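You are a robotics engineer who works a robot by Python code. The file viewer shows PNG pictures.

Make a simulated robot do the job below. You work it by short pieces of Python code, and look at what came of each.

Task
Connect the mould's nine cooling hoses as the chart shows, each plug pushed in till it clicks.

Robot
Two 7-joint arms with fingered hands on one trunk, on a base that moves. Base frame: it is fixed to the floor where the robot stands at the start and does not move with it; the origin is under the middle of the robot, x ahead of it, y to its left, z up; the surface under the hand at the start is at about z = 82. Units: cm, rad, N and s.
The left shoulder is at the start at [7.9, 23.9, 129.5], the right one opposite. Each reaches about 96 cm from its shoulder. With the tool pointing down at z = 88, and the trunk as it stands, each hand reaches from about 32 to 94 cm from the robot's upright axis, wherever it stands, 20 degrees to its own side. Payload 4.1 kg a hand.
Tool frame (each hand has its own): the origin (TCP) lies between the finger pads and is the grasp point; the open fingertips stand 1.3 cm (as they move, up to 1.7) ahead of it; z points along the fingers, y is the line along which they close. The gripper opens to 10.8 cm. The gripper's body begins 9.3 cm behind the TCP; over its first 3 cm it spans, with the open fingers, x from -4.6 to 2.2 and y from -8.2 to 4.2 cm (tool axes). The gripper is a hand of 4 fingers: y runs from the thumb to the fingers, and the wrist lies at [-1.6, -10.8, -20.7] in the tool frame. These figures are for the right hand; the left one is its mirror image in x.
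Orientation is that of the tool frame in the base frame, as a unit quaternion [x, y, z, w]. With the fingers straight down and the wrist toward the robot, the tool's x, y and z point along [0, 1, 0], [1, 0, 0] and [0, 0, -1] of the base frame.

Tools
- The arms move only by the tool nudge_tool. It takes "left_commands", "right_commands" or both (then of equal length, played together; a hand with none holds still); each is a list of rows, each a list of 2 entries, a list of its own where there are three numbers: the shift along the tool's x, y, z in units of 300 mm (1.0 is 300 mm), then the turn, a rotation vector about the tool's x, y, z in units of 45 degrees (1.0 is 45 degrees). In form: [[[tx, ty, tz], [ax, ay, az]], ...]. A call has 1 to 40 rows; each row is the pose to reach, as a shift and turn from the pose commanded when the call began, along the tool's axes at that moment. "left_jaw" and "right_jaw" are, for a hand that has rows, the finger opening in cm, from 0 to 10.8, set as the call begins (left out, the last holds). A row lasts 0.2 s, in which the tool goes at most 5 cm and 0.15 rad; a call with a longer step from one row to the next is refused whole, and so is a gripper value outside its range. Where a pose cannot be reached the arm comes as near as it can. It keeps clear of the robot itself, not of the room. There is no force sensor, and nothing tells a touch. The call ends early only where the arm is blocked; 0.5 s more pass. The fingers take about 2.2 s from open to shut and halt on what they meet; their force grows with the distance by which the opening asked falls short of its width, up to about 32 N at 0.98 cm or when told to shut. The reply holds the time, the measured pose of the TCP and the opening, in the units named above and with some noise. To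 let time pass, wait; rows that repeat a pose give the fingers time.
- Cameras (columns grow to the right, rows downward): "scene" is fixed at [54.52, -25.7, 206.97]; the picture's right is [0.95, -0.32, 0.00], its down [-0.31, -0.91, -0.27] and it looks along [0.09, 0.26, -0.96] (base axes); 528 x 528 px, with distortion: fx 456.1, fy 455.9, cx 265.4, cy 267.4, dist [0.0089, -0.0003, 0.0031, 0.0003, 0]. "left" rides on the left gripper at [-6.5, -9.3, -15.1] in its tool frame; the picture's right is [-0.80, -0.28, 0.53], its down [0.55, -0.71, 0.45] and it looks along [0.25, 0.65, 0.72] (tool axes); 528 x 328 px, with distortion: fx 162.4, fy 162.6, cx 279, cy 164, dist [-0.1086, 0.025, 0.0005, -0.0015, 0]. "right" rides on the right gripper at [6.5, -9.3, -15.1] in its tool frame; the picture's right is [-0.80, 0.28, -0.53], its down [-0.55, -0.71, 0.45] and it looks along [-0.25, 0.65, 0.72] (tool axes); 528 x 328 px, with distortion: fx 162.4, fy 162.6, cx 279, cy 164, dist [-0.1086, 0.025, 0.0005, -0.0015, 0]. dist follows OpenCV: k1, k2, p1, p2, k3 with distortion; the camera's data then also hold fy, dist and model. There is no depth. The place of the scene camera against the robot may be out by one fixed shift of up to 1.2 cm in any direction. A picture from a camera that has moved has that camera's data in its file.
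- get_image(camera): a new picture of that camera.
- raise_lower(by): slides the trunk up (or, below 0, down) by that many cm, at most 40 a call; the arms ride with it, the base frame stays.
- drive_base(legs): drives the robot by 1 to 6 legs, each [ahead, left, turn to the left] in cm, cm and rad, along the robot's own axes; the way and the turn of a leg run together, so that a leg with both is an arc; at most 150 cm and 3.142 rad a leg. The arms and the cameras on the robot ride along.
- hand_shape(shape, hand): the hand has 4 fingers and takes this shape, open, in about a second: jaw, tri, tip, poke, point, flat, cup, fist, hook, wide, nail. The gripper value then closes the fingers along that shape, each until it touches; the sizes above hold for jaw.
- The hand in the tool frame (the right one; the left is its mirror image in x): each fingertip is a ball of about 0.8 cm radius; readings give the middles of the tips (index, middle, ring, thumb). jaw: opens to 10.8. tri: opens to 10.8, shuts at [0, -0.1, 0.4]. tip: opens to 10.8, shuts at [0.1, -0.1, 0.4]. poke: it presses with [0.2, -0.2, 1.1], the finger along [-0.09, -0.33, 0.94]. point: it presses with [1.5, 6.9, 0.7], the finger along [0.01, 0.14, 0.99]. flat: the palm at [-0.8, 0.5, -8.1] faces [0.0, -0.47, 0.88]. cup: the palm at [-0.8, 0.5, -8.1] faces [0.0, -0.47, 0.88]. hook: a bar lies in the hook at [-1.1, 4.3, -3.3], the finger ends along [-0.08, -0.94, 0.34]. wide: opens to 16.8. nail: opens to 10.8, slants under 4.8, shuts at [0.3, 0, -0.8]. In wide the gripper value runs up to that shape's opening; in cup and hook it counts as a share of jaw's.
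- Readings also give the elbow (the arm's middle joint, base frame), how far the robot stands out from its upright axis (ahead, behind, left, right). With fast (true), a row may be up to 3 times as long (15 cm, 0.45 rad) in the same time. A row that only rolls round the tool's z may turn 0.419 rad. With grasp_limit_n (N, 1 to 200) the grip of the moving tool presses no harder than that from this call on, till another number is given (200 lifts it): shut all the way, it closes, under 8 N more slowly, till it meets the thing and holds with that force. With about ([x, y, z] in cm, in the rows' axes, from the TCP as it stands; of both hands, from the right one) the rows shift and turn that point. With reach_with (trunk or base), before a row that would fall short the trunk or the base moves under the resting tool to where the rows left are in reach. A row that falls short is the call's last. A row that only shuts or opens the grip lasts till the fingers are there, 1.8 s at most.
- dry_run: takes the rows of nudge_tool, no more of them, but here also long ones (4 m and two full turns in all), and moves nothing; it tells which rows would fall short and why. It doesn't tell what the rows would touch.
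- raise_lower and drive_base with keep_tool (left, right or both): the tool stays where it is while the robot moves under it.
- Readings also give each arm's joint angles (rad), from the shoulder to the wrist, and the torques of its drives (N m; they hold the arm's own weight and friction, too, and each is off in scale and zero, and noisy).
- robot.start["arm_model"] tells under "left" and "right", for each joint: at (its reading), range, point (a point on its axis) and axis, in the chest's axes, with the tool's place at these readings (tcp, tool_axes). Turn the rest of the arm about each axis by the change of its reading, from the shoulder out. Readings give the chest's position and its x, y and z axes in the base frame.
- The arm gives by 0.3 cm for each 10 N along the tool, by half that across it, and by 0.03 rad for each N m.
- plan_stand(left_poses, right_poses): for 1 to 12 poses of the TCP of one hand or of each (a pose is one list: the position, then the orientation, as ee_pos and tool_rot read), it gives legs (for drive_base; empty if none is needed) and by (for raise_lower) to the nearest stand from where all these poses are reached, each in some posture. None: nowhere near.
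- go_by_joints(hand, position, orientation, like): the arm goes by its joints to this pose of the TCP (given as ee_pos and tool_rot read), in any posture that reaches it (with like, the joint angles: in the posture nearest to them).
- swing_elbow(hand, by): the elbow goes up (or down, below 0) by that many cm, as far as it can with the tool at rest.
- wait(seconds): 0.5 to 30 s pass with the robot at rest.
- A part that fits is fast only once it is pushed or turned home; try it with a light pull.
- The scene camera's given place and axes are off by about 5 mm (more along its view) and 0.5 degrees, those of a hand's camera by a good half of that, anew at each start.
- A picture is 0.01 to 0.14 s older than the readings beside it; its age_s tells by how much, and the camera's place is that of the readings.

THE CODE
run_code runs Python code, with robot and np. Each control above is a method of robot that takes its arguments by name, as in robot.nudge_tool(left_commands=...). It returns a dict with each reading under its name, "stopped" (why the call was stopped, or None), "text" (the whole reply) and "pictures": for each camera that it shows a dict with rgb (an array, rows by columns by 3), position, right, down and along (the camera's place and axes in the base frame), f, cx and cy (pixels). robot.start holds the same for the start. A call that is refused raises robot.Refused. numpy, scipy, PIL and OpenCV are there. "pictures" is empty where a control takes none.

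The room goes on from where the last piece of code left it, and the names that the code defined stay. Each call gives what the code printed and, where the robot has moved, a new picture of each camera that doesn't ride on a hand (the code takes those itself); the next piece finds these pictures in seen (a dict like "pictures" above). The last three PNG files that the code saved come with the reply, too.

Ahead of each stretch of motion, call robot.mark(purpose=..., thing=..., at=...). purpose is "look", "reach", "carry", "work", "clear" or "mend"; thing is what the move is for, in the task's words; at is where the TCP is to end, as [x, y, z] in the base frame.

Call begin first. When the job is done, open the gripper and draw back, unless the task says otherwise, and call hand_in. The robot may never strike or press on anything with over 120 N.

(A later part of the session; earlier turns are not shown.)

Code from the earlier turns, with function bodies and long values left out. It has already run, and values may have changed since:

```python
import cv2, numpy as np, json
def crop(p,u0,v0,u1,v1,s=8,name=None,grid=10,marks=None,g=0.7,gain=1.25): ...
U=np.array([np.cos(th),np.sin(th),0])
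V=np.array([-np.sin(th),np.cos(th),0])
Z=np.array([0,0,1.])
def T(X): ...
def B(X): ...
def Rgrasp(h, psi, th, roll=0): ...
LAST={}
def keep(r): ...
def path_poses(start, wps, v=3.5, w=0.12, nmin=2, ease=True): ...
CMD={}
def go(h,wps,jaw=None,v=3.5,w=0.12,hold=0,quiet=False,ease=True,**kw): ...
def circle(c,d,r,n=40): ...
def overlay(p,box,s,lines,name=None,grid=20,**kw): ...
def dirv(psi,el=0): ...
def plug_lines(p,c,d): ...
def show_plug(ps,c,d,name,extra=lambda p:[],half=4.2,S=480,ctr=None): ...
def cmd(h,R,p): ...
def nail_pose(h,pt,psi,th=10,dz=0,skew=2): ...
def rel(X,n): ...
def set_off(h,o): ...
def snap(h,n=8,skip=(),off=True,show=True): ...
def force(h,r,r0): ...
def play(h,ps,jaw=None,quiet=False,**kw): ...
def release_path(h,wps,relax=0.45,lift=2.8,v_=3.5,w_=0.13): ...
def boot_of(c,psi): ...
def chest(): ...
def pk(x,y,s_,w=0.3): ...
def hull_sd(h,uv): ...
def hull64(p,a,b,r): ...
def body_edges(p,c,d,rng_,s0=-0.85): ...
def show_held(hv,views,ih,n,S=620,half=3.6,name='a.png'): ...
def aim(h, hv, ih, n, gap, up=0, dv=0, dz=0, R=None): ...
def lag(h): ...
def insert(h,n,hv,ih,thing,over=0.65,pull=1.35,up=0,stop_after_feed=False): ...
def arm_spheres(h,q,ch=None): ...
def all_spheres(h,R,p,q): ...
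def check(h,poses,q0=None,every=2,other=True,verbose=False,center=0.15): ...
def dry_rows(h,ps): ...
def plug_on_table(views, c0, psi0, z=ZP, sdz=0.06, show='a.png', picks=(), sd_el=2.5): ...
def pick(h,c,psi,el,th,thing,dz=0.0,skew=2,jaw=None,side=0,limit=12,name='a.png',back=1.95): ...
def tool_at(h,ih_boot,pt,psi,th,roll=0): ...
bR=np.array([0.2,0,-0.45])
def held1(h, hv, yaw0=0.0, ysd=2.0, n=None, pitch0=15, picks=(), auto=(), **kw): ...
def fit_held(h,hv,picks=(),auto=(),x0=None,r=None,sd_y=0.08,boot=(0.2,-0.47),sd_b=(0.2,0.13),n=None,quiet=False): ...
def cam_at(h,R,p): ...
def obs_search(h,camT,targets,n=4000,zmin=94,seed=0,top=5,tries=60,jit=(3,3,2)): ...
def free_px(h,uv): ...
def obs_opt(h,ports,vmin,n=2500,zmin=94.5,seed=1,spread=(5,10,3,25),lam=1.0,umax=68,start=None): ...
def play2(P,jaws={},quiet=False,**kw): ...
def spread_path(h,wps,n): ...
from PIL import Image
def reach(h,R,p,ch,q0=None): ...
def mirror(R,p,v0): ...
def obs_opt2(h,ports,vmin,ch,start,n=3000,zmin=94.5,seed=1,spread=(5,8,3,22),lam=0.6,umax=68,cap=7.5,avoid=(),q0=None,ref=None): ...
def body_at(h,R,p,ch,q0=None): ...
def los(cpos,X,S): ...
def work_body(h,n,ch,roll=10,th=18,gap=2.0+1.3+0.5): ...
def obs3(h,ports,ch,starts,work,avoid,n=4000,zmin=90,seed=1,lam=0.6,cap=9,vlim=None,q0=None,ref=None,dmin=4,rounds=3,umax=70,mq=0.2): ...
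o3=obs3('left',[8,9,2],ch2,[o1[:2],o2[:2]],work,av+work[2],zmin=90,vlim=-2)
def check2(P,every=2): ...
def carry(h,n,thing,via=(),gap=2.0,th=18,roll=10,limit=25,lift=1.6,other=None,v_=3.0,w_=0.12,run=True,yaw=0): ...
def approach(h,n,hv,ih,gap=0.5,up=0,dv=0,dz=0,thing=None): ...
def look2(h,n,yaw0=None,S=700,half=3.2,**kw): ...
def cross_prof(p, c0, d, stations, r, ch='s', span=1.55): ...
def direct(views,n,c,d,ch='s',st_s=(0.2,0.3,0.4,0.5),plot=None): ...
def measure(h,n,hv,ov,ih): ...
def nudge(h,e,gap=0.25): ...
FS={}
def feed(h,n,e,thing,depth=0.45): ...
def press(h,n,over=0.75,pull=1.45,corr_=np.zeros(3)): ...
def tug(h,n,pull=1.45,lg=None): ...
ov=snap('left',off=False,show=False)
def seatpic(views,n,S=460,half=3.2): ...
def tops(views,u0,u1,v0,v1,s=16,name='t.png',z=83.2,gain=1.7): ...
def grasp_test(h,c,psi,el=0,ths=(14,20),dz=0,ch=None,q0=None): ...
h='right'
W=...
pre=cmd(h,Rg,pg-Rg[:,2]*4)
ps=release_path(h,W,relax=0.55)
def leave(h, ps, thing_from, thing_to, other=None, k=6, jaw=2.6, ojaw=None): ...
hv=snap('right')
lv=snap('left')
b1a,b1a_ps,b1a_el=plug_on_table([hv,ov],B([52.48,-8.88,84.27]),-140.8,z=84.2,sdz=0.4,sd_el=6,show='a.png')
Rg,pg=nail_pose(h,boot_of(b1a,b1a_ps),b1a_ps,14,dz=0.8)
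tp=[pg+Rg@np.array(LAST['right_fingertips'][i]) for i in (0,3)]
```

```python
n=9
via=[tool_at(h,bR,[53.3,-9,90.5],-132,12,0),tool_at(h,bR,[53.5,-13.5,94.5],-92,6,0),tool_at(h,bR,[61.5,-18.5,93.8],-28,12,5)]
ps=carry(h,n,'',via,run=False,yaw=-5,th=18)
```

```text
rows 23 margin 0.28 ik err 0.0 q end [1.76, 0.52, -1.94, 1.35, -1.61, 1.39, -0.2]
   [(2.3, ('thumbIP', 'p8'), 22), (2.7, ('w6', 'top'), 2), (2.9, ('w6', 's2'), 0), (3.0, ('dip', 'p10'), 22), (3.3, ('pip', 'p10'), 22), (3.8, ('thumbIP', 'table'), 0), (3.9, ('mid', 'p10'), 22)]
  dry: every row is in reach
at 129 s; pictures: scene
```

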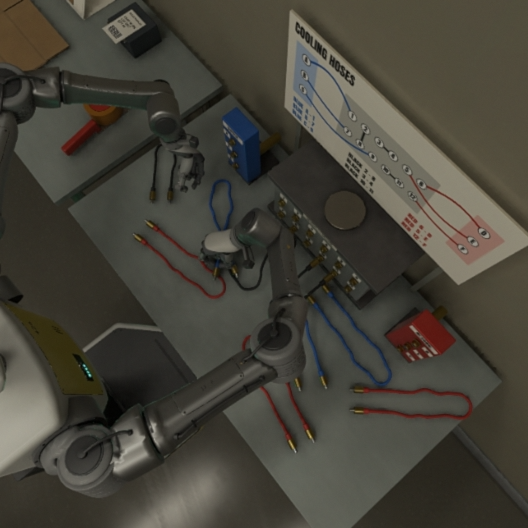

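```python
r=carry(h,n,'first plug of the blue hose C-9, to socket 9',via,yaw=-5,th=18)
hv=snap('right');ov=snap('left')
ih=held1(h,hv,yaw0=-4,ysd=4,n=n,auto=[ov])
show_held(hv,[hv,ov],ih,n,S=600)
Image.fromarray(np.hstack([crop(hv,0,0,528,328,s=1.5,gain=1.6,g=0.8),crop(ov,0,0,528,328,s=1.5,gain=1.6,g=0.8)])).save('b.png')
```

```text
lifted w 0.77
right t 135.6 T [ 68.89 -19.78  88.96] err [ 0.13 -0.04  0.08] [0.06 0.   0.14] [-3. -0. -4.] w 0.61 tips [0.35, 1.07, -0.82] [0.17, -1.18, -0.94] 
  q [1.7, 0.54, -1.85, 1.36, -1.68, 1.45, -0.19] tau [23.18, 7.09, 7.15, -2.47, -0.13, 0.4, -0.2] chest z 118.56
  right edges 90 42 mad 0.13 corr [-0.09 -0.03 -0.1 ] [-2.9 -1.4 -1. ] bias [ 0.41 -0.42]
  off [0.23 0.07 0.14] [ 0.3 -0.  -3. ]
  left edges 42 8 mad 0.08 corr [-0.02 -0.05 -0.2 ] [-0.3  0.6  0.3] bias [ 0.18 -0.16]
  off [-0.1  -0.11  0.21] [ 0.8 -0.9 -3.8]
boot [ 0.33 -0.06 -0.66] yaw,pitch [-2.2 14.9] bias 0.0 tip [ 4.58 -0.22  0.48] sd [0.02 0.06 0.07] skew 4.6
  res [[-0.7, 0.7, -1.4, 0.5, 0.0, -0.6], (22, 0.7), (17, 1.2)]
  tip gap,left,up [ 1.76 -0.1   0.56] dir [-3.5  3.4]
at 136 s; pictures: scene, a.png, b.png
```

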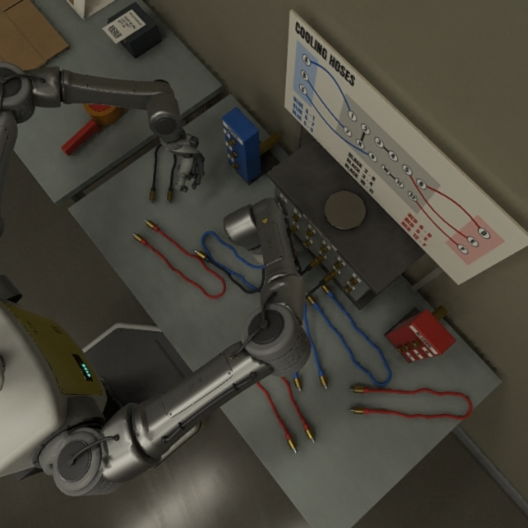

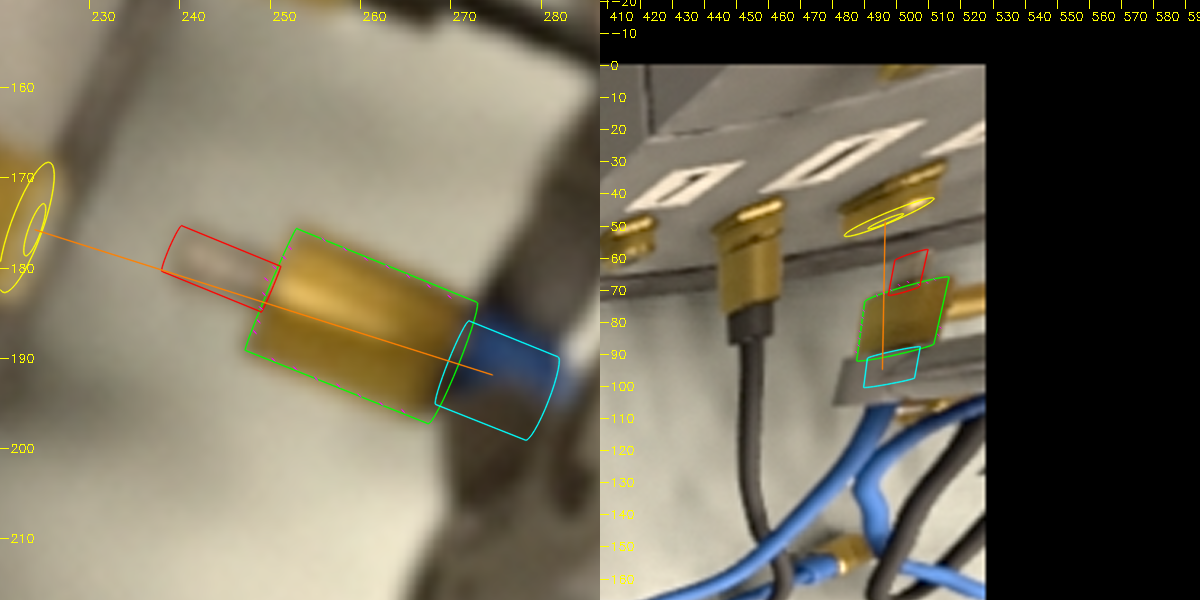

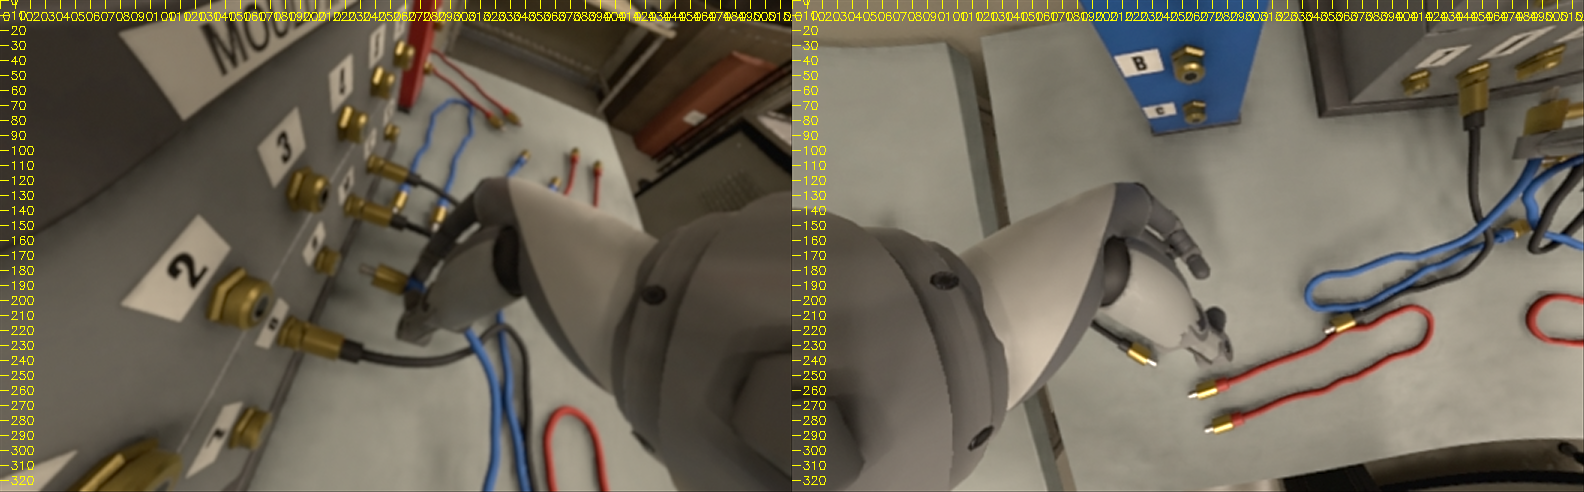

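```python
r=approach(h,n,hv,ih,gap=0.45,up=1)
hv,ov,ih=look2(h,n,S=600,sd_b=(0.25,0.25));e=measure(h,n,hv,ov,ih);print(e.round(2))
```

```text
clear at seat [(0.78, 'thumbIP', 'p8'), (0.79, 'mid', 'p10'), (1.02, 'pip', 'p10')]
  right edges 64 41 mad 0.14 corr [-0.02 -0.03 -0.03] [ 0.2  0.1 -0.7] bias [ 0.41 -0.4 ]
  off [0.31 0.05 0.16] [-0.  -3.3  0.3]
  left edges 42 8 mad 0.08 corr [-0.03 -0.05 -0.2 ] [-0.2  0.7  0.6] bias [ 0.17 -0.16]
  off [-0.1 -0.1  0.2] [ 0.6 -1.1 -4. ]
boot [ 0.34  0.01 -0.54] yaw,pitch [-3.1 13.1] bias -0.08 tip [ 4.62 -0.23  0.45] sd [0.02 0.04 0.03] skew 6.8
  res [[-0.2, 0.6, -0.3, -0.3, -0.0, -0.9], (22, 0.6), (14, 1.2)]
  tip gap,left,up [0.34 0.   0.06] dir [0.8 3.2]
   right across [-0.    0.93 -0.36] socket mid 0.0 dia 1.81 step [17. 17.] | plug mid -0.0 dia 1.59 step [19. 18.]
   left across [-0.    0.55 -0.84] socket mid 0.01 dia 1.78 step [19. 19.] | plug mid -0.05 dia 1.69 step [21. 18.]
   direct: tip left,up [0.03 0.14]  socket is off the model by [-0.   -0.01]
[0.34 0.02 0.12]
at 137 s; pictures: scene, a.png
```

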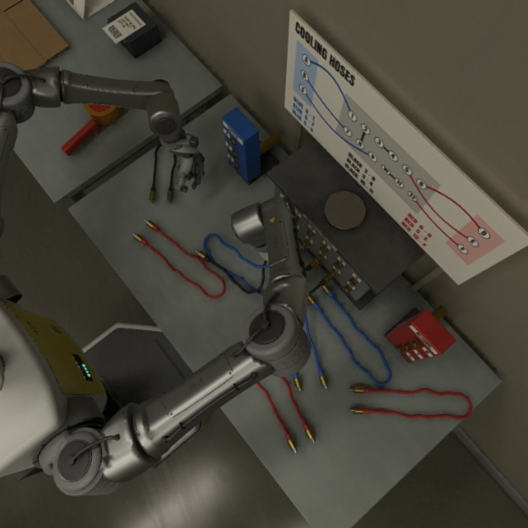

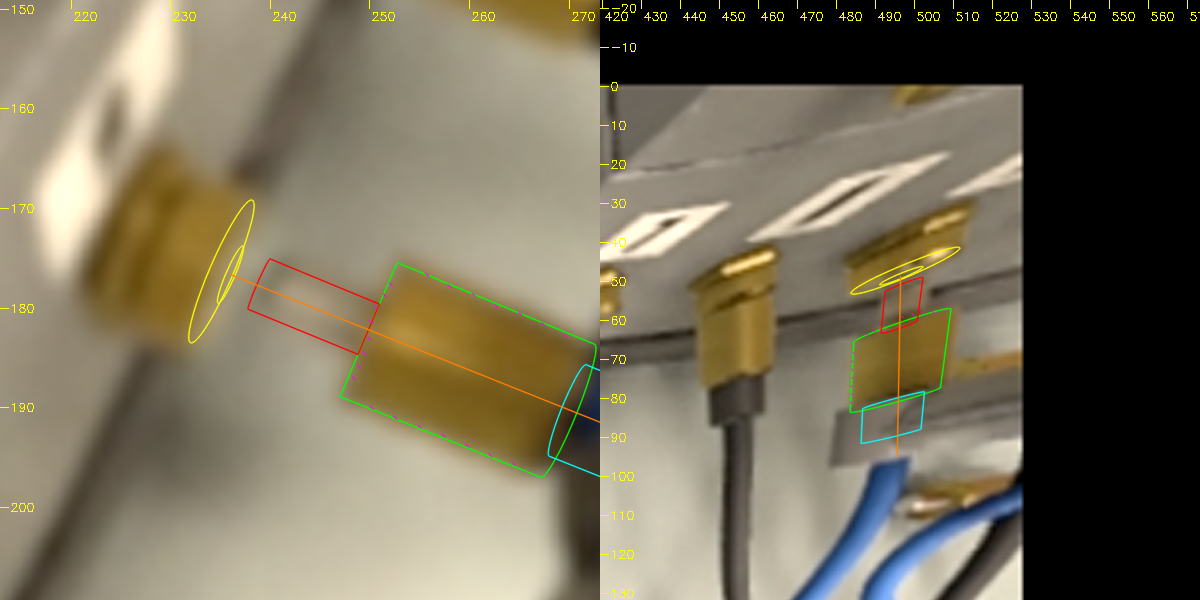

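```python
def finish(h,n,e,thing,over=0.65,pull=1.35,depth=0.48,**kw):
    global hv,ov,ih
    F=feed(h,n,e,thing,depth)
    hv,ov,ih=look2(h,n,S=600,sd_b=(0.25,0.25),**kw);Rt,t=hv['tool'];g=rel(t+Rt@(ih[0]+ih[1]*2.5),n)
    if F[0]>6.5 or g[0]>-0.22 or np.hypot(g[1],g[2])>0.2: print('HALT: not sure it entered');return False
    ok=press(h,n,over=over,pull=pull)
    oh='left' if h=='right' else 'right';hv=snap(h,off=False,show=False);ov=snap(oh,off=False,show=False);seatpic([FS['seat'],ov,hv],n);return ok
ok=finish(h,n,e,'first plug of the blue hose C-9, into socket 9')
if ok:
    sv=snap('scene');tops([ov,hv,sv],44,78,-36,6,s=12)
```

```text
feed F [ 2.6 -0.6  0.6] lag [-0.17 -0.06  0.04] w 0.57
  right edges 50 39 mad 0.12 corr [-0.14 -0.05 -0.13] [-1.6  0.5 -1.9] bias [ 0.41 -0.54]
  off [0.12 0.05 0.14] [-0.3 -0.9 -0.7]
  left edges 42 8 mad 0.07 corr [-0.02 -0.05 -0.19] [-0.1  0.7  0.5] bias [ 0.18 -0.14]
  off [-0.11 -0.11  0.21] [ 0.6 -1.5 -3.9]
boot [ 0.35 -0.04 -0.55] yaw,pitch [-2.6 12.7] bias 0.02 tip [ 4.64 -0.23  0.42] sd [0.02 0.05 0.06] skew 6.8
  res [[-0.8, 0.6, -0.3, 0.2, -0.0, -0.5], (22, 0.8), (14, 1.3)]
  tip gap,left,up [-0.3  -0.03 -0.04] dir [0.2 3.3]
press F [15.3  0.4 -2.1] lag [-0.56 -0.08 -0.  ] short of seat -0.09 w 0.67
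pull F [-12.1  -1.1   0.4] lag [ 0.48 -0.03  0.1 ] gave 0.32 w 0.59
LATCHED
at 141 s; pictures: scene, a.png, t.png
```

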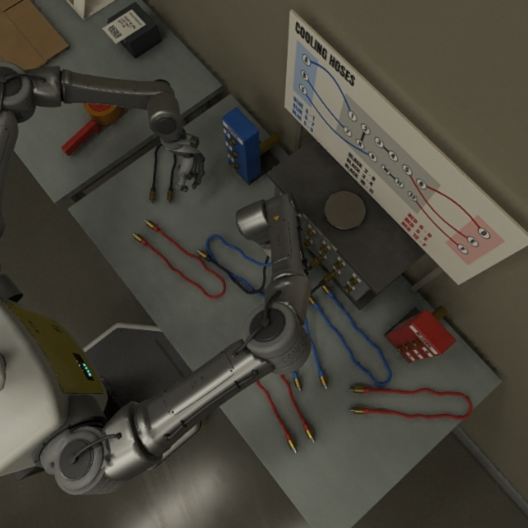

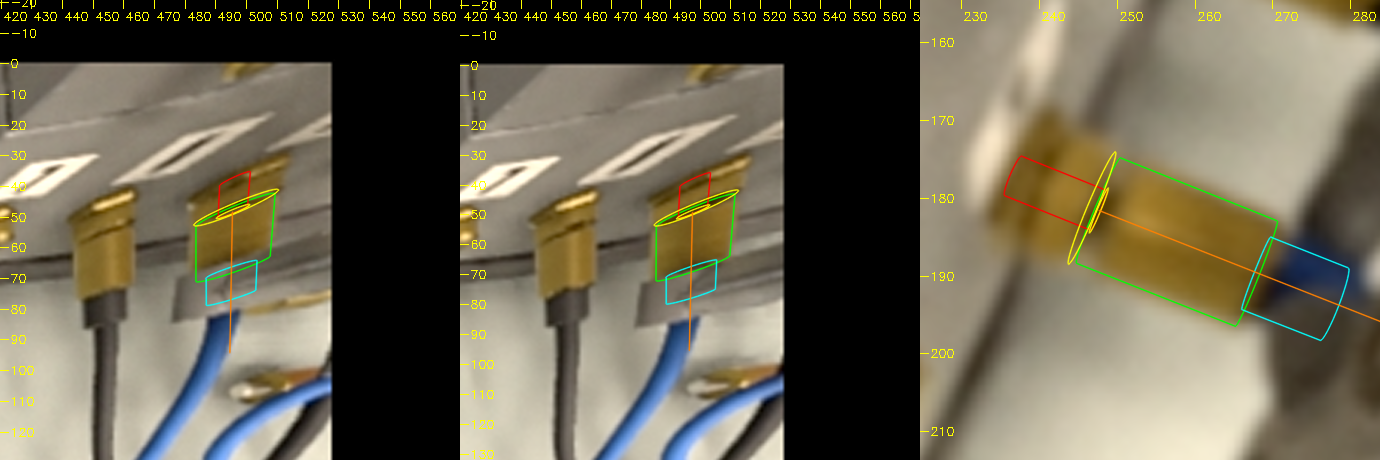

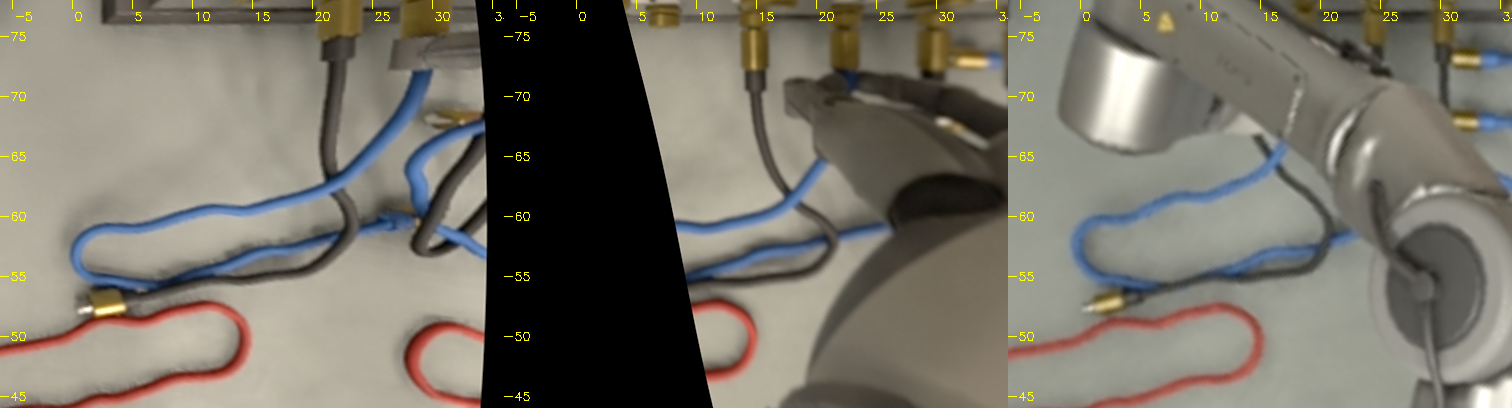

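```python
k2b,k2b_ps,k2b_el=plug_on_table([ov,sv],B([52.9,-2.5,83.4]),103,z=83.4,sdz=0.4,sd_el=6,show=None)
show_plug([ov,sv],k2b,dirv(k2b_ps,k2b_el),'a.png',S=750,half=7,ctr=k2b-V*2)
Image.fromarray(crop(ov,330,110,528,250,s=7,gain=1.7,g=0.8)).save('b.png')
```

```text
plug [ 5.2760e+01 -2.7000e+00  8.3690e+01  1.0221e+02 -5.5000e-01 -4.0000e-02] [31, 44]
at 141 s; pictures: a.png, b.png
```

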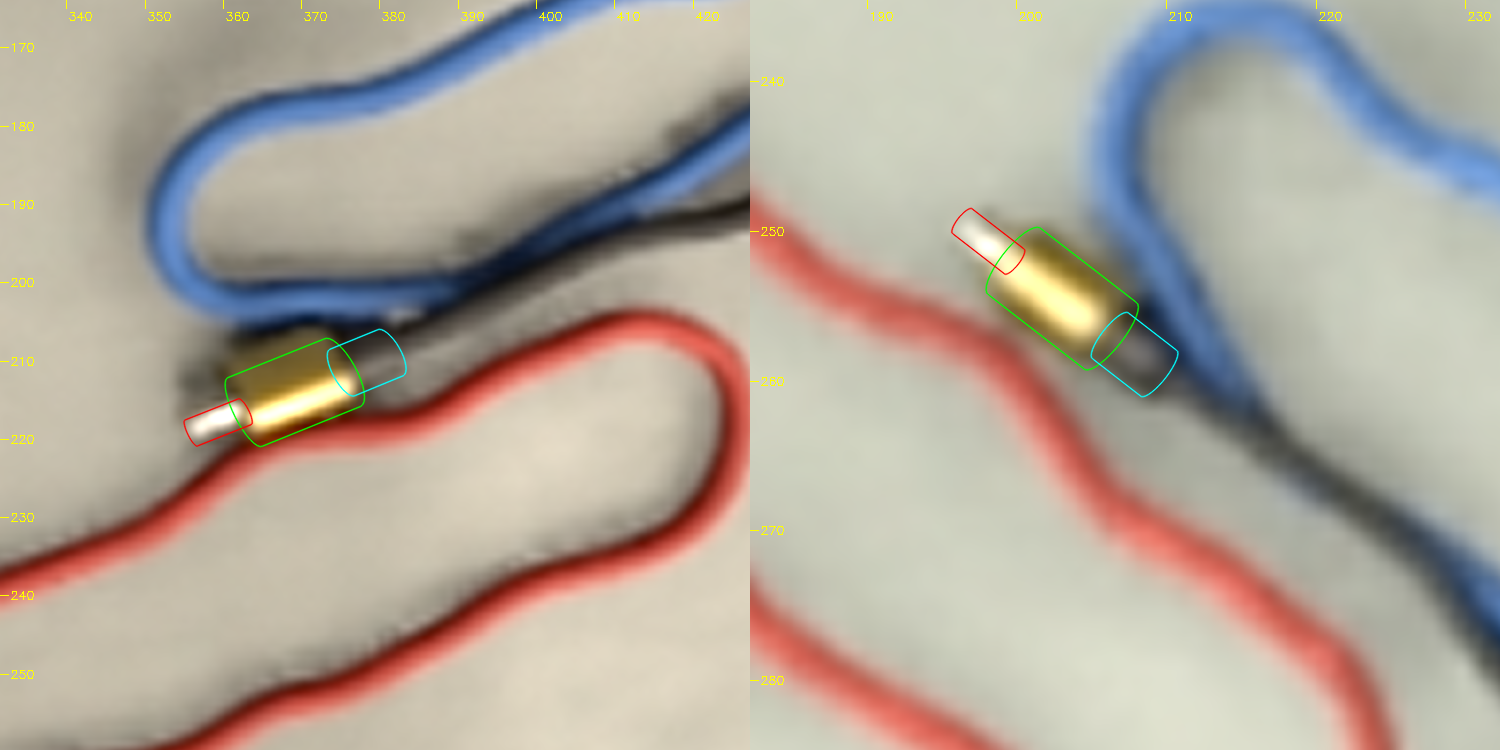

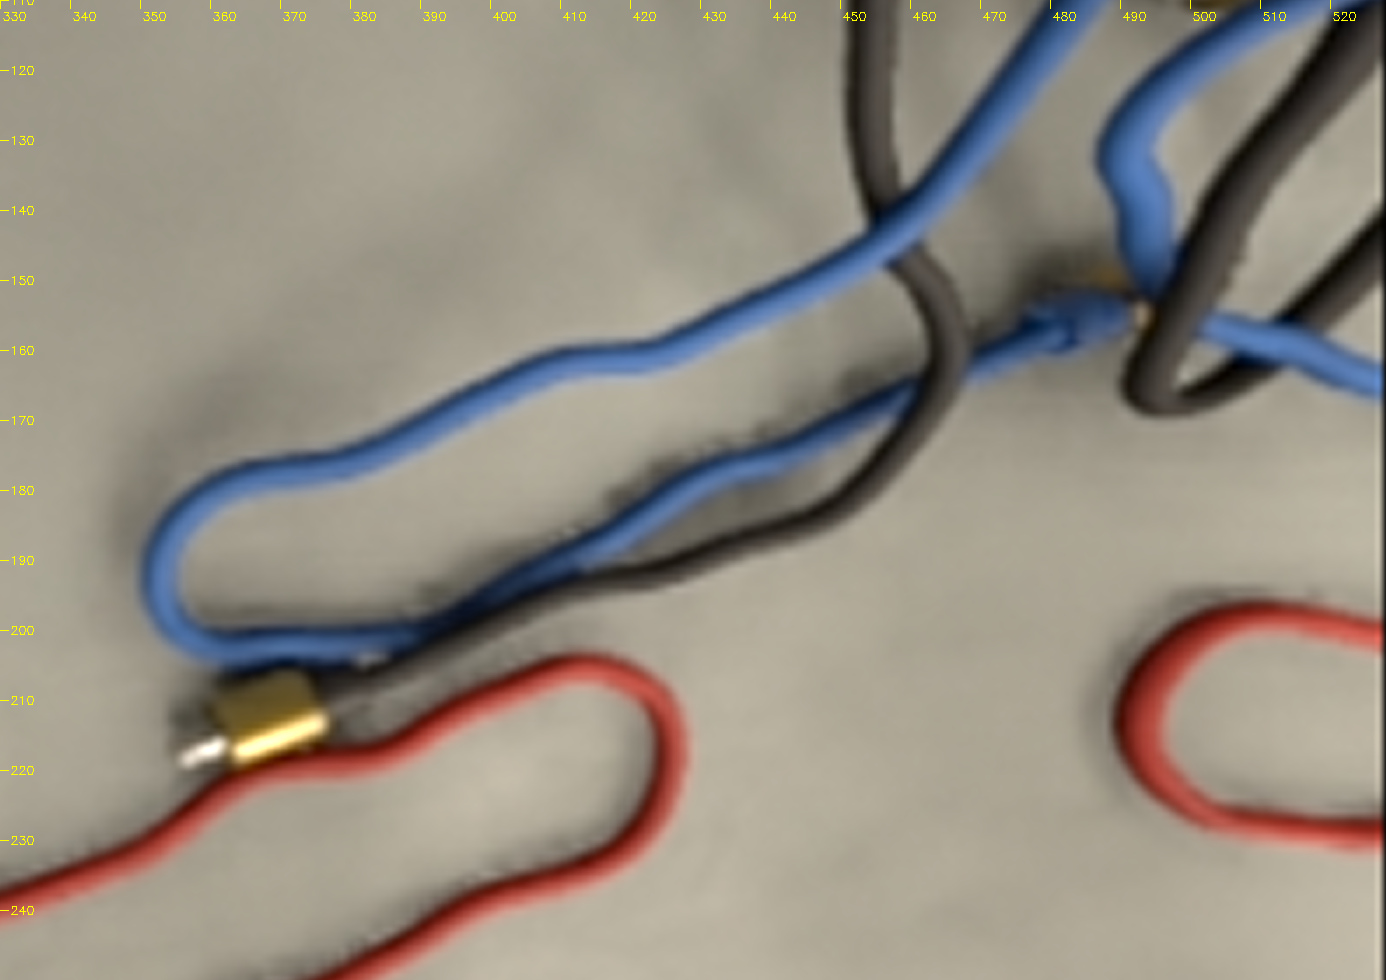

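```python
tops([ov,sv],50,66,-30,-4,s=28,z=82.9)
ch=chest()
work={2:work_body('right',2,ch)}
Rd=Rgrasp('right',95,15);av=work[2]+body_at('right',Rd,B([59,2,85]),ch)+body_at('right',*nail_pose('right',boot_of(k2b,k2b_ps),k2b_ps,18),ch)
for sd_ in (1,2):
    o=obs3('left',[2],ch,[CMD['left'],o3[:2]],work,av,zmin=91,vlim=4,seed=sd_,cap=9,lam=1.2)
    if sd_==1: oA=o
grasp_test('right',k2b,k2b_ps)
```

```text
observer tcp [60. 13. 93.] z [-0.55 -0.55 -0.63] cam [ 65.  15. 111.] px/cm [17.3] turn 7.0 [ 1.2  1.2 -1.4  1.5 -1.1  1.1 -2.3] clear 7.7 10.2 [[500.0, 52.0]]
observer tcp [61. 12. 93.] z [-0.56 -0.52 -0.65] cam [ 66.  13. 111.] px/cm [19.8] turn 6.0 [ 1.3  1.2 -1.4  1.4 -1.2  1.1 -2.3] clear 6.3 9.1 [[506.0, 49.0]]
right 14 margin 0.38 [ 1.4  0.6 -1.6  2.  -2.5  1.1 -1.2] [(15.5, ('ring', 'p8')), (16.1, ('mcp', 'p8')), (16.2, ('wrist', 'p8'))]
right 20 margin 0.32 [ 1.1  0.6 -1.3  2.  -2.5  1.1 -1.5] [(15.6, ('mcp', 'p8')), (15.6, ('ring', 'p8')), (15.9, ('wrist', 'p8'))]
at 141 s; pictures: t.png
```

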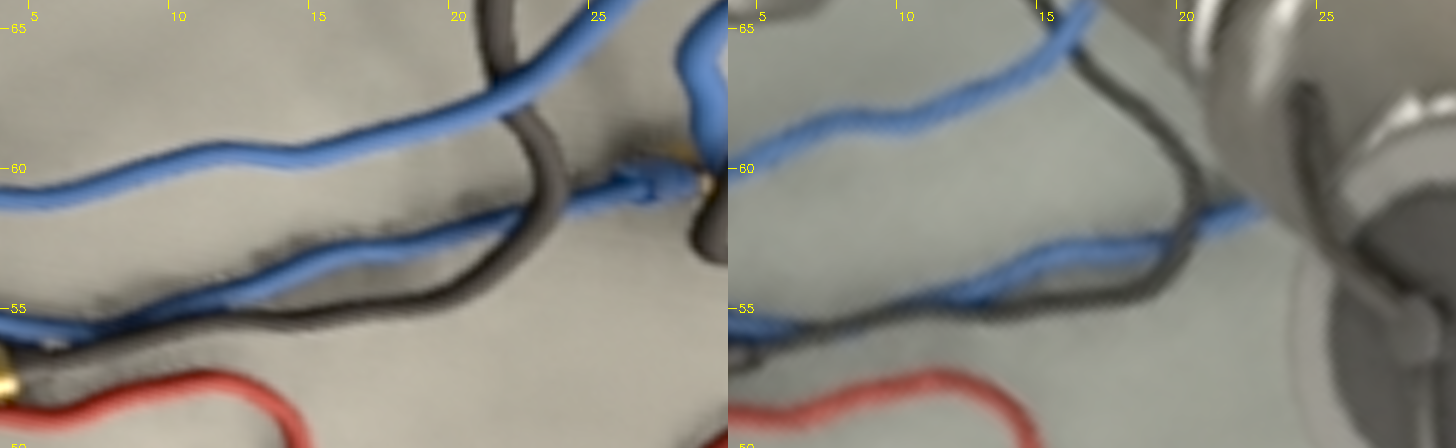

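```python
def free_px(h,uv):
    x=uv[0] if h=='right' else 558-uv[0];y=uv[1]
    return min(x-(45 if h=='right' else 72),y-32,296-y,max(250-x,min(105-y,400-x)))
oA=obs3('left',[2],ch,[CMD['left'],oA[:2]],work,av,zmin=91,vlim=4,seed=3,cap=10,lam=1.2)
h='right'
hp=B([57.25,-16,82.9]);Rg,pg=nail_pose(h,hp,99,9,skew=0);pre=cmd(h,Rg,pg-Rg[:,2]*5.5)
W=[tool_at(h,bR,[64,-18,94],35,12,3),pre]
ps=release_path(h,W,relax=0.45)
pl=spread_path('left',[cmd('left',*oA[:2])],len(ps)-6)
q=check2({h:ps,'left':[CMD['left']]*6+pl},1);dry_rows(h,ps);print(len(pl))
```

```text
observer tcp [61. 12. 93.] z [-0.54 -0.55 -0.64] cam [ 65.  14. 112.] px/cm [13.7] turn 8.0 [ 1.2  1.2 -1.4  1.5 -1.1  1.1 -2.3] clear 7.2 9.2 [[480.0, 59.0]]
rows 20 margins {'right': np.float64(0.48), 'left': np.float64(0.7)} ik 0.0 {'right': [1.7, 0.8, -1.9, 2.0, -2.3, 0.8, -1.3], 'left': [1.2, 1.2, -1.4, 1.5, -1.1, 1.1, -2.3]}
  arms (18.1, (0, 'cam', 'w6')) [(0.8, ('r', 'thumbIP', 'p8'), 2), (0.9, ('r', 'pip', 'p10'), 0), (1.2, ('r', 'dip', 'p10'), 2), (1.2, ('r', 'mid', 'p10'), 0), (1.8, ('r', 'cam', 'top'), 2), (3.0, ('r', 'bracket', 'top'), 2)]
  dry: every row is in reach
6
at 141 s; pictures: scene
```

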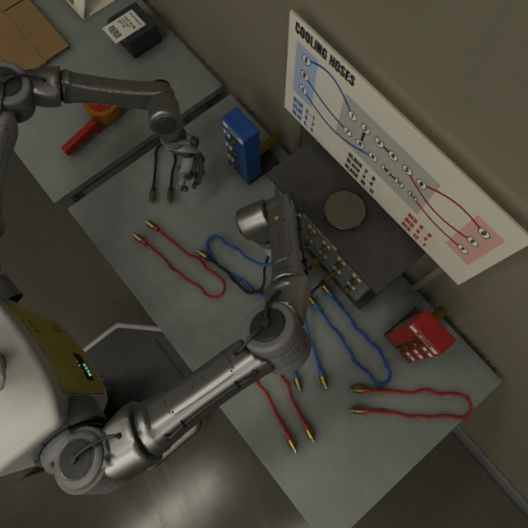

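```python
def leave(h,ps,frm,to,other=None,k=6,jaw=2.2,jaw2=2.6,purpose='reach',at=None,ojaw=None):
    oh='left' if h=='right' else 'right'
    robot.mark(purpose='clear',thing=frm,at=ps[k-1][1].round(1).tolist());r=play(h,ps[:k],jaw=jaw,quiet=True)
    if r['stopped']: return r
    robot.mark(purpose=purpose,thing=to,at=(ps[-1][1] if at is None else at).round(1).tolist())
    if other is None: return play(h,ps[k:],jaw=jaw2)
    J={h:jaw2}
    if ojaw is not None: J[oh]=ojaw
    return play2({h:ps[k:],oh:other},jaws=J)
r=leave(h,ps,'plug in socket 9','leg of the blue hose C-9, whose free plug slid under the black loop',pl,jaw=2.1,jaw2=1.6,at=pg)
hv=snap('right');ov=snap('left');sv=snap('scene')
tops([hv,ov],50,66,-30,-4,s=28,z=82.9)
Image.fromarray(np.hstack([crop(hv,0,0,528,328,s=1.5,gain=1.6,g=0.8),crop(ov,0,0,528,328,s=1.5,gain=1.6,g=0.8)])).save('b.png')
```

```text
right t 146.8 T [ 57.46 -17.09  88.27] err [ 0.17 -0.22  0.14] [ 0.1  -0.21  0.11] [-0. -0.  1.] w 1.56 tips [0.16, 1.67, -0.79] [0.06, -1.55, -0.9] 
  q [1.82, 0.82, -2.0, 2.04, -2.35, 0.78, -1.19] tau [18.86, 4.37, 7.09, -1.85, -0.27, 0.0, -0.07] chest z 118.31
left t 146.8 T [60.7  11.94 93.06] err [-0.01 -0.07 -0.23] [-0.13  0.04 -0.06] [ 1. -1.  0.] w 2.64 tips [-0.2, 2.07, -0.64] [-0.08, -2.13, -0.86] 
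  q [1.3, 1.2, -1.5, 1.49, -1.09, 1.07, -2.31] tau [20.84, 11.13, 9.48, -0.47, 1.35, -0.37, 0.02] chest z 118.31
  right edges 94 0 mad 0.07 corr [ 0.04 -0.06  0.16] [ 2.7 -2.4 -1.4] bias [0.36 0.  ]
  off [ 0.35 -0.16  0.07] [ 1.3 -0.8  4.5]
  left edges 65 7 mad 0.1 corr [ 0.    0.06 -0.35] [-2.1  2.   2.9] bias [0.2  0.29]
  off [-0.1  -0.04  0.13] [-0.4  0.9 -2.6]
at 147 s; pictures: scene, t.png, b.png
```

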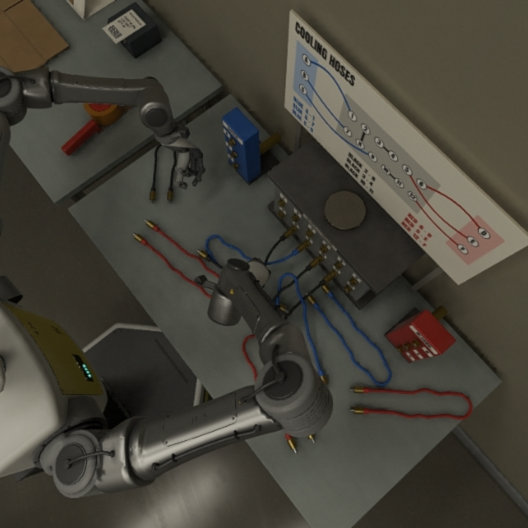

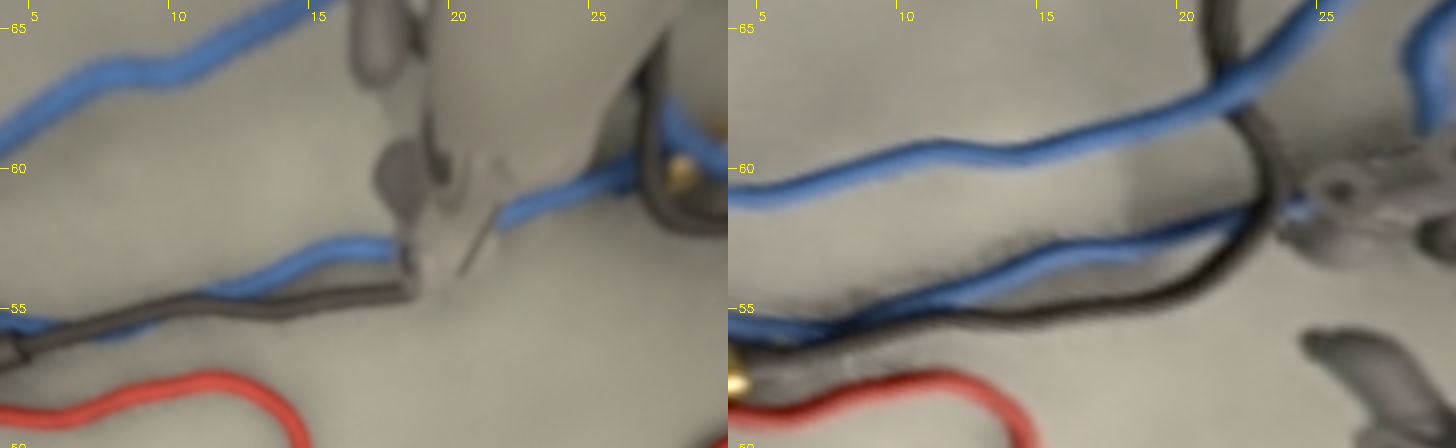

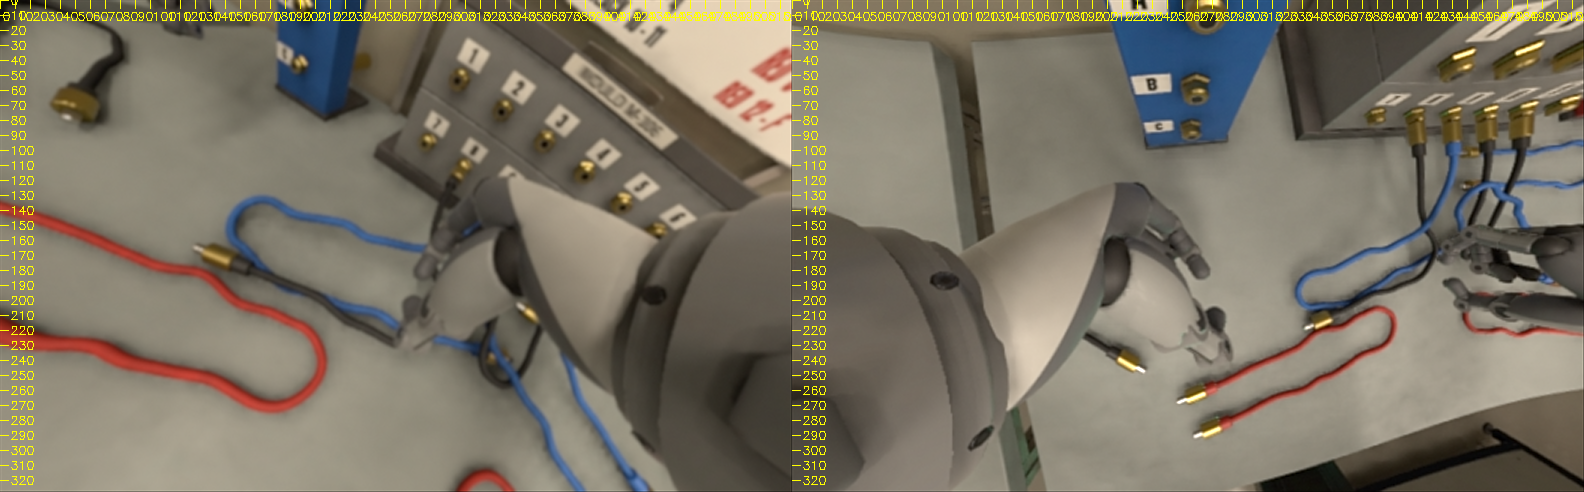

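```python
hp=B([57.2,-15.9,82.9]);Rg,pg=nail_pose(h,hp,99,9,skew=0);r0=dict(LAST)
r=go(h,[cmd(h,Rg,pg-Rg[:,2]*2.2+U*0.25),cmd(h,Rg,pg+U*0.05)],v=1.3,quiet=True);print(force(h,r,r0),r['right_fingertips'])
a=snap(h,n=6,off=False,show=False);a2=snap('left',n=6,off=False,show=False);print(T(a['tool'][1]-pg).round(2))
Image.fromarray(np.hstack([crop(a,220,150,320,250,s=6,gain=2,g=0.8),crop(a2,380,140,480,240,s=6,gain=2,g=0.8)])).save('a.png')
```

```text
[-2.3 -1.1  2.6] [[0.16, 1.67, -0.79], [-0.96, -0.46, -5.15], [-2.68, -0.77, -5.98], [0.06, -1.55, -0.9]]
[0.02 0.18 0.17]
at 149 s; pictures: scene, a.png
```

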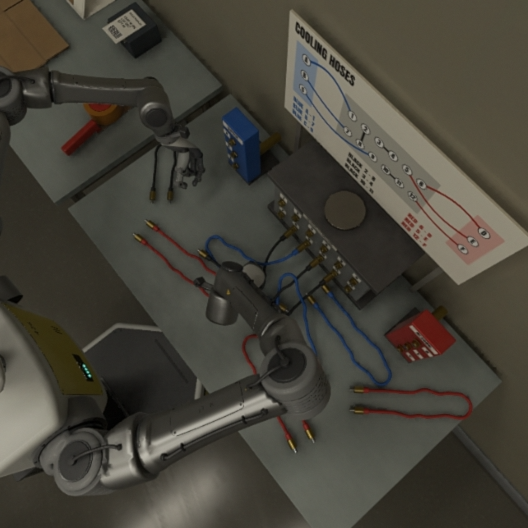

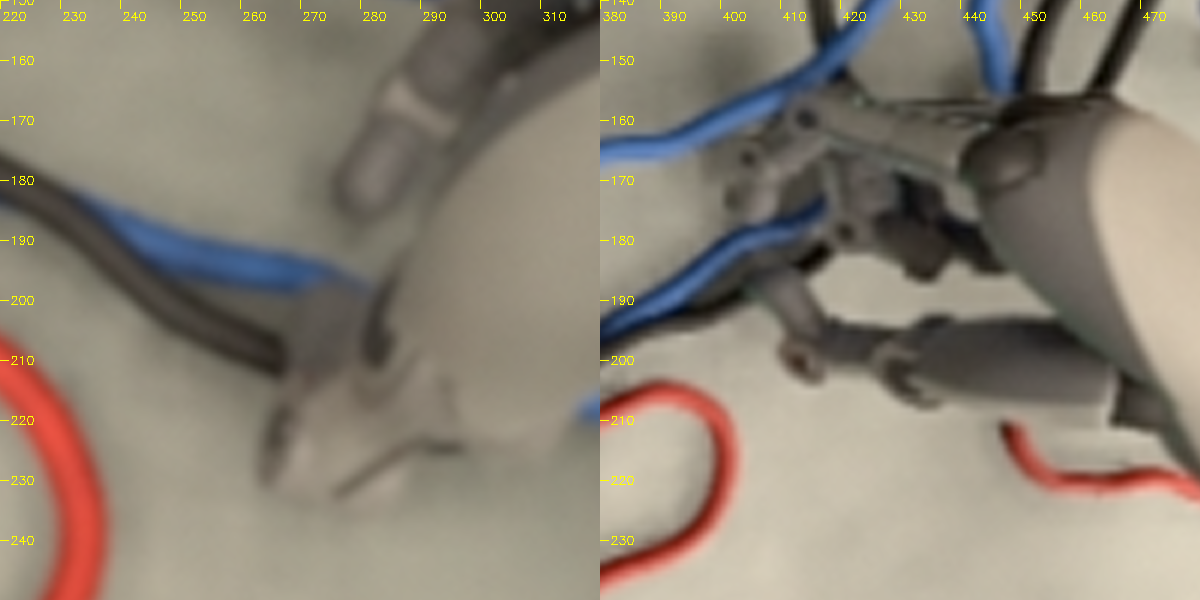

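```python
R_,p_=CMD[h];r=play(h,[(R_,p_-Z*0.2-U*0.1)],jaw=0,grasp_limit_n=8,quiet=True);print(r['right_gripper_width'],r['right_fingertips'])
a=snap(h,n=6,off=False,show=False);a2=snap('left',n=6,off=False,show=False)
Image.fromarray(np.hstack([crop(a,220,150,320,250,s=6,gain=2,g=0.8),crop(a2,380,140,480,240,s=6,gain=2,g=0.8)])).save('a.png')
```

```text
0.02 [[0.34, 0.83, -0.71], [-0.96, -0.46, -5.15], [-2.68, -0.77, -5.98], [0.18, -0.92, -0.9]]
at 150 s; pictures: scene, a.png
```

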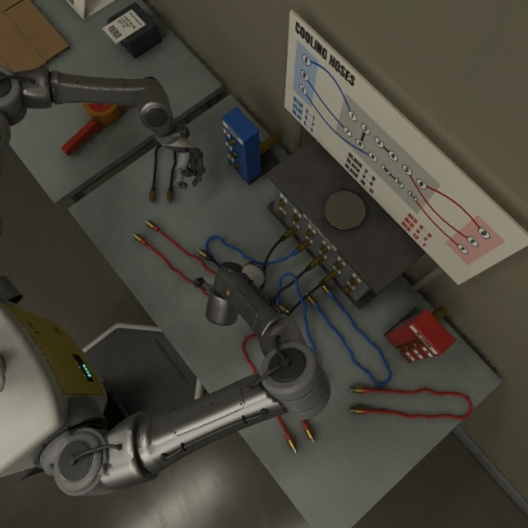

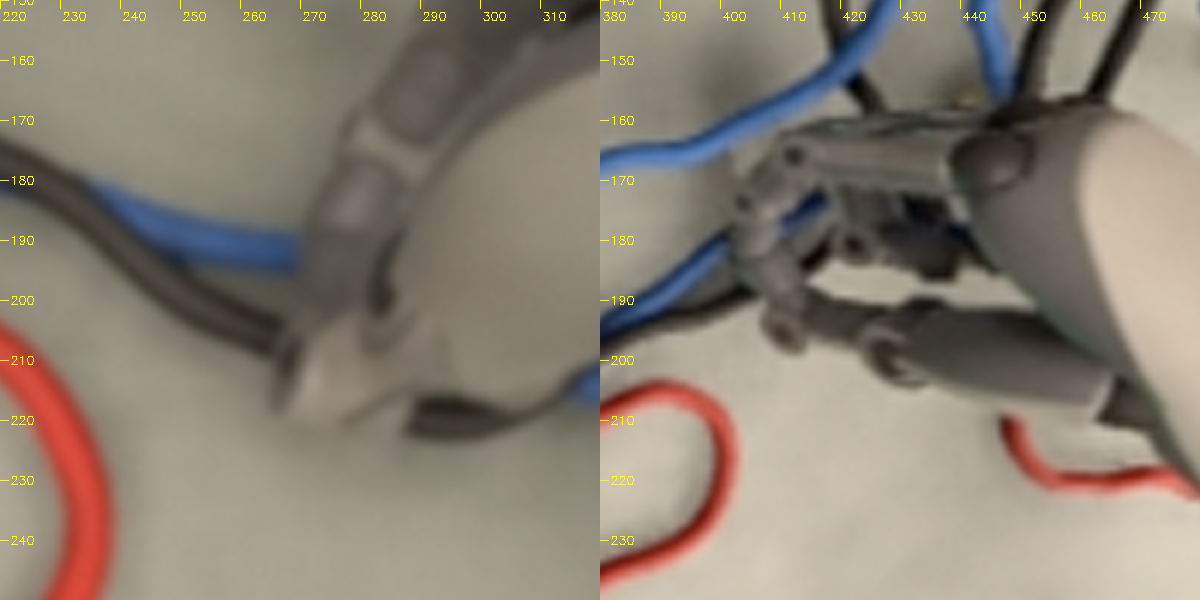

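```python
R_,p_=CMD[h];pend=p_+B([1.5,17,2.0])
robot.mark(purpose='work',thing='pull the blue hose C-9 out from under the black loop',at=pend.round(1).tolist())
r=go(h,[(R_,p_+B([0.1,0.3,1.2])),(R_,p_+B([0.5,4,1.8]))],v=1.3,quiet=True);print(r['right_gripper_width'])
a=snap(h,n=6,off=False,show=False);a2=snap('left',n=6,off=False,show=False)
Image.fromarray(np.hstack([crop(a,180,120,380,270,s=3.8,gain=2,g=0.8),crop(a2,320,110,520,260,s=3.8,gain=2,g=0.8)])).save('a.png')
```

```text
0.02
at 160 s; pictures: scene, a.png
```

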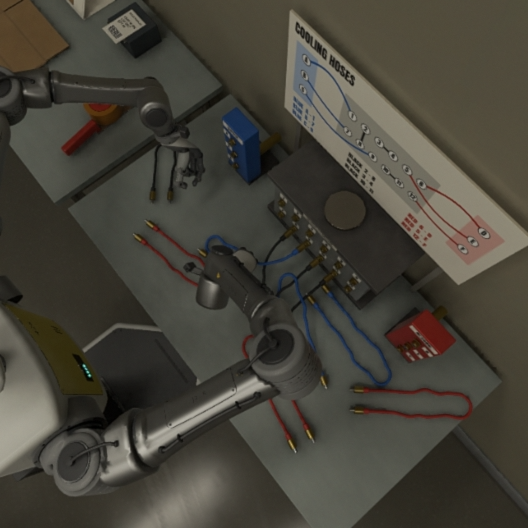

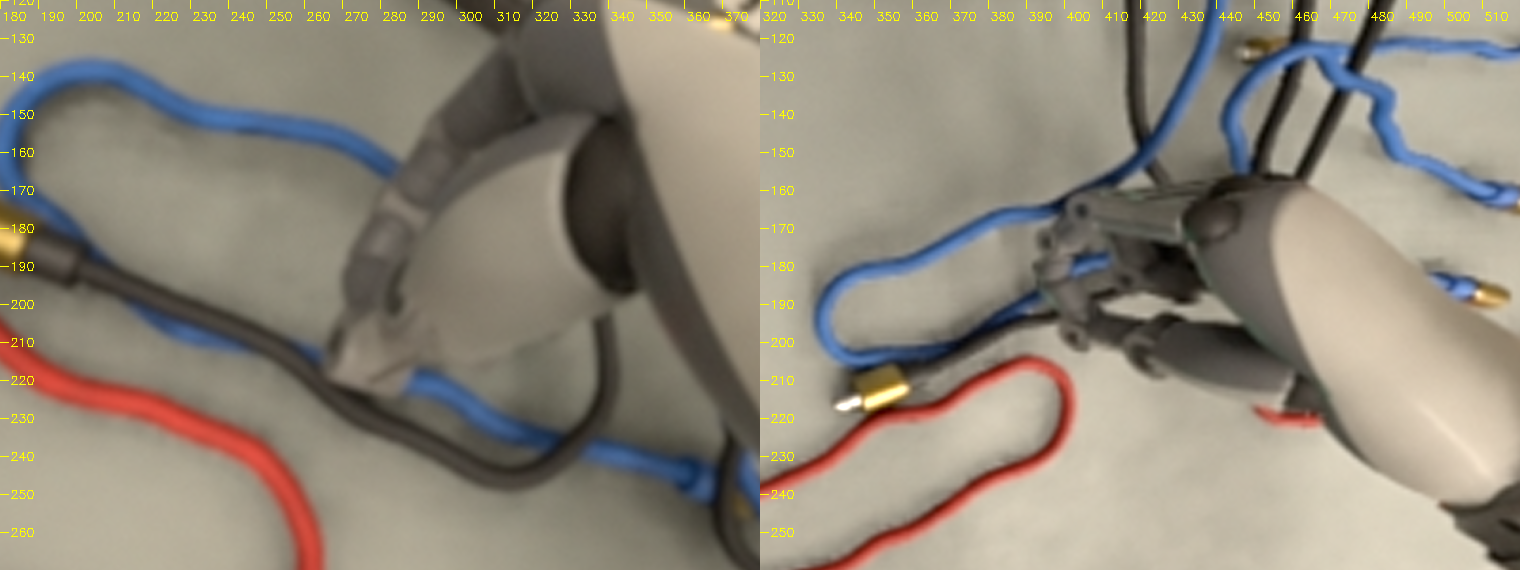

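```python
hp=B([57.25,-16.4,83.36]);Rg=Rgrasp(h,97,8);pg=hp-Rg@np.array([0.1,-0.1,0.4])
robot.mark(purpose='mend',thing='leg of the blue hose C-9',at=pg.round(1).tolist())
r=go(h,[cmd(h,Rg,pg-Rg[:,2]*6.5)],v=2.5,quiet=True)
r=keep(robot.hand_shape(shape='tip',hand='right'));print(r['right_gripper_width'],r['right_fingertips'])
R_,p_=CMD[h]
ps=[(R_,p_)]*5+path_poses(CMD[h],[cmd(h,Rg,pg-Rg[:,2]*2.4+U*0.25)],v=1.0)
r=play(h,ps,jaw=1.6)
a=snap(h,n=6);a2=snap('left',n=6,off=False,show=False)
tp=[pg+Rg@np.array(r['right_fingertips'][i]) for i in (0,3)];print([T(x).round(2) for x in tp],r['right_fingertips'])
L=[(circle(x,Z,0.8),(255,0,255)) for x in tp]
Image.fromarray(np.hstack([overlay(a,(220,150,340,270),5,L,gain=2,g=0.8),overlay(a2,(370,130,490,250),5,L,gain=2,g=0.8)])).save('a.png')
```

```text
10.04 [[-0.03, 5.82, 0.39], [-1.05, -0.36, -5.08], [-2.67, -0.76, -5.98], [-0.63, -5.69, 0.4]]
right t 168.1 T [ 57.43 -16.88  86.16] err [ 0.14 -0.22  0.16] [ 0.11 -0.11  0.06] [ 2. -3.  3.] w 1.63 tips [0.1, 1.42, 0.38] [-0.06, -1.69, 0.2] 
  q [1.76, 0.78, -1.97, 2.02, -2.4, 0.86, -1.15] tau [19.14, 4.35, 6.92, -0.49, -0.35, 0.16, -0.13] chest z 118.48
  right edges 104 0 mad 0.08 corr [-0.01 -0.11  0.21] [ 1.4 -2.8 -0.5] bias [0.35 0.  ]
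  off [ 0.34 -0.11  0.05] [ 3.6 -2.2  5.8]
[array([ 58.76, -16.22,  83.38]), array([ 55.69, -16.78,  83.54])] [[0.1, 1.42, 0.38], [-1.05, -0.36, -5.08], [-2.67, -0.76, -5.98], [-0.06, -1.69, 0.2]]
at 168 s; pictures: scene, a.png
```

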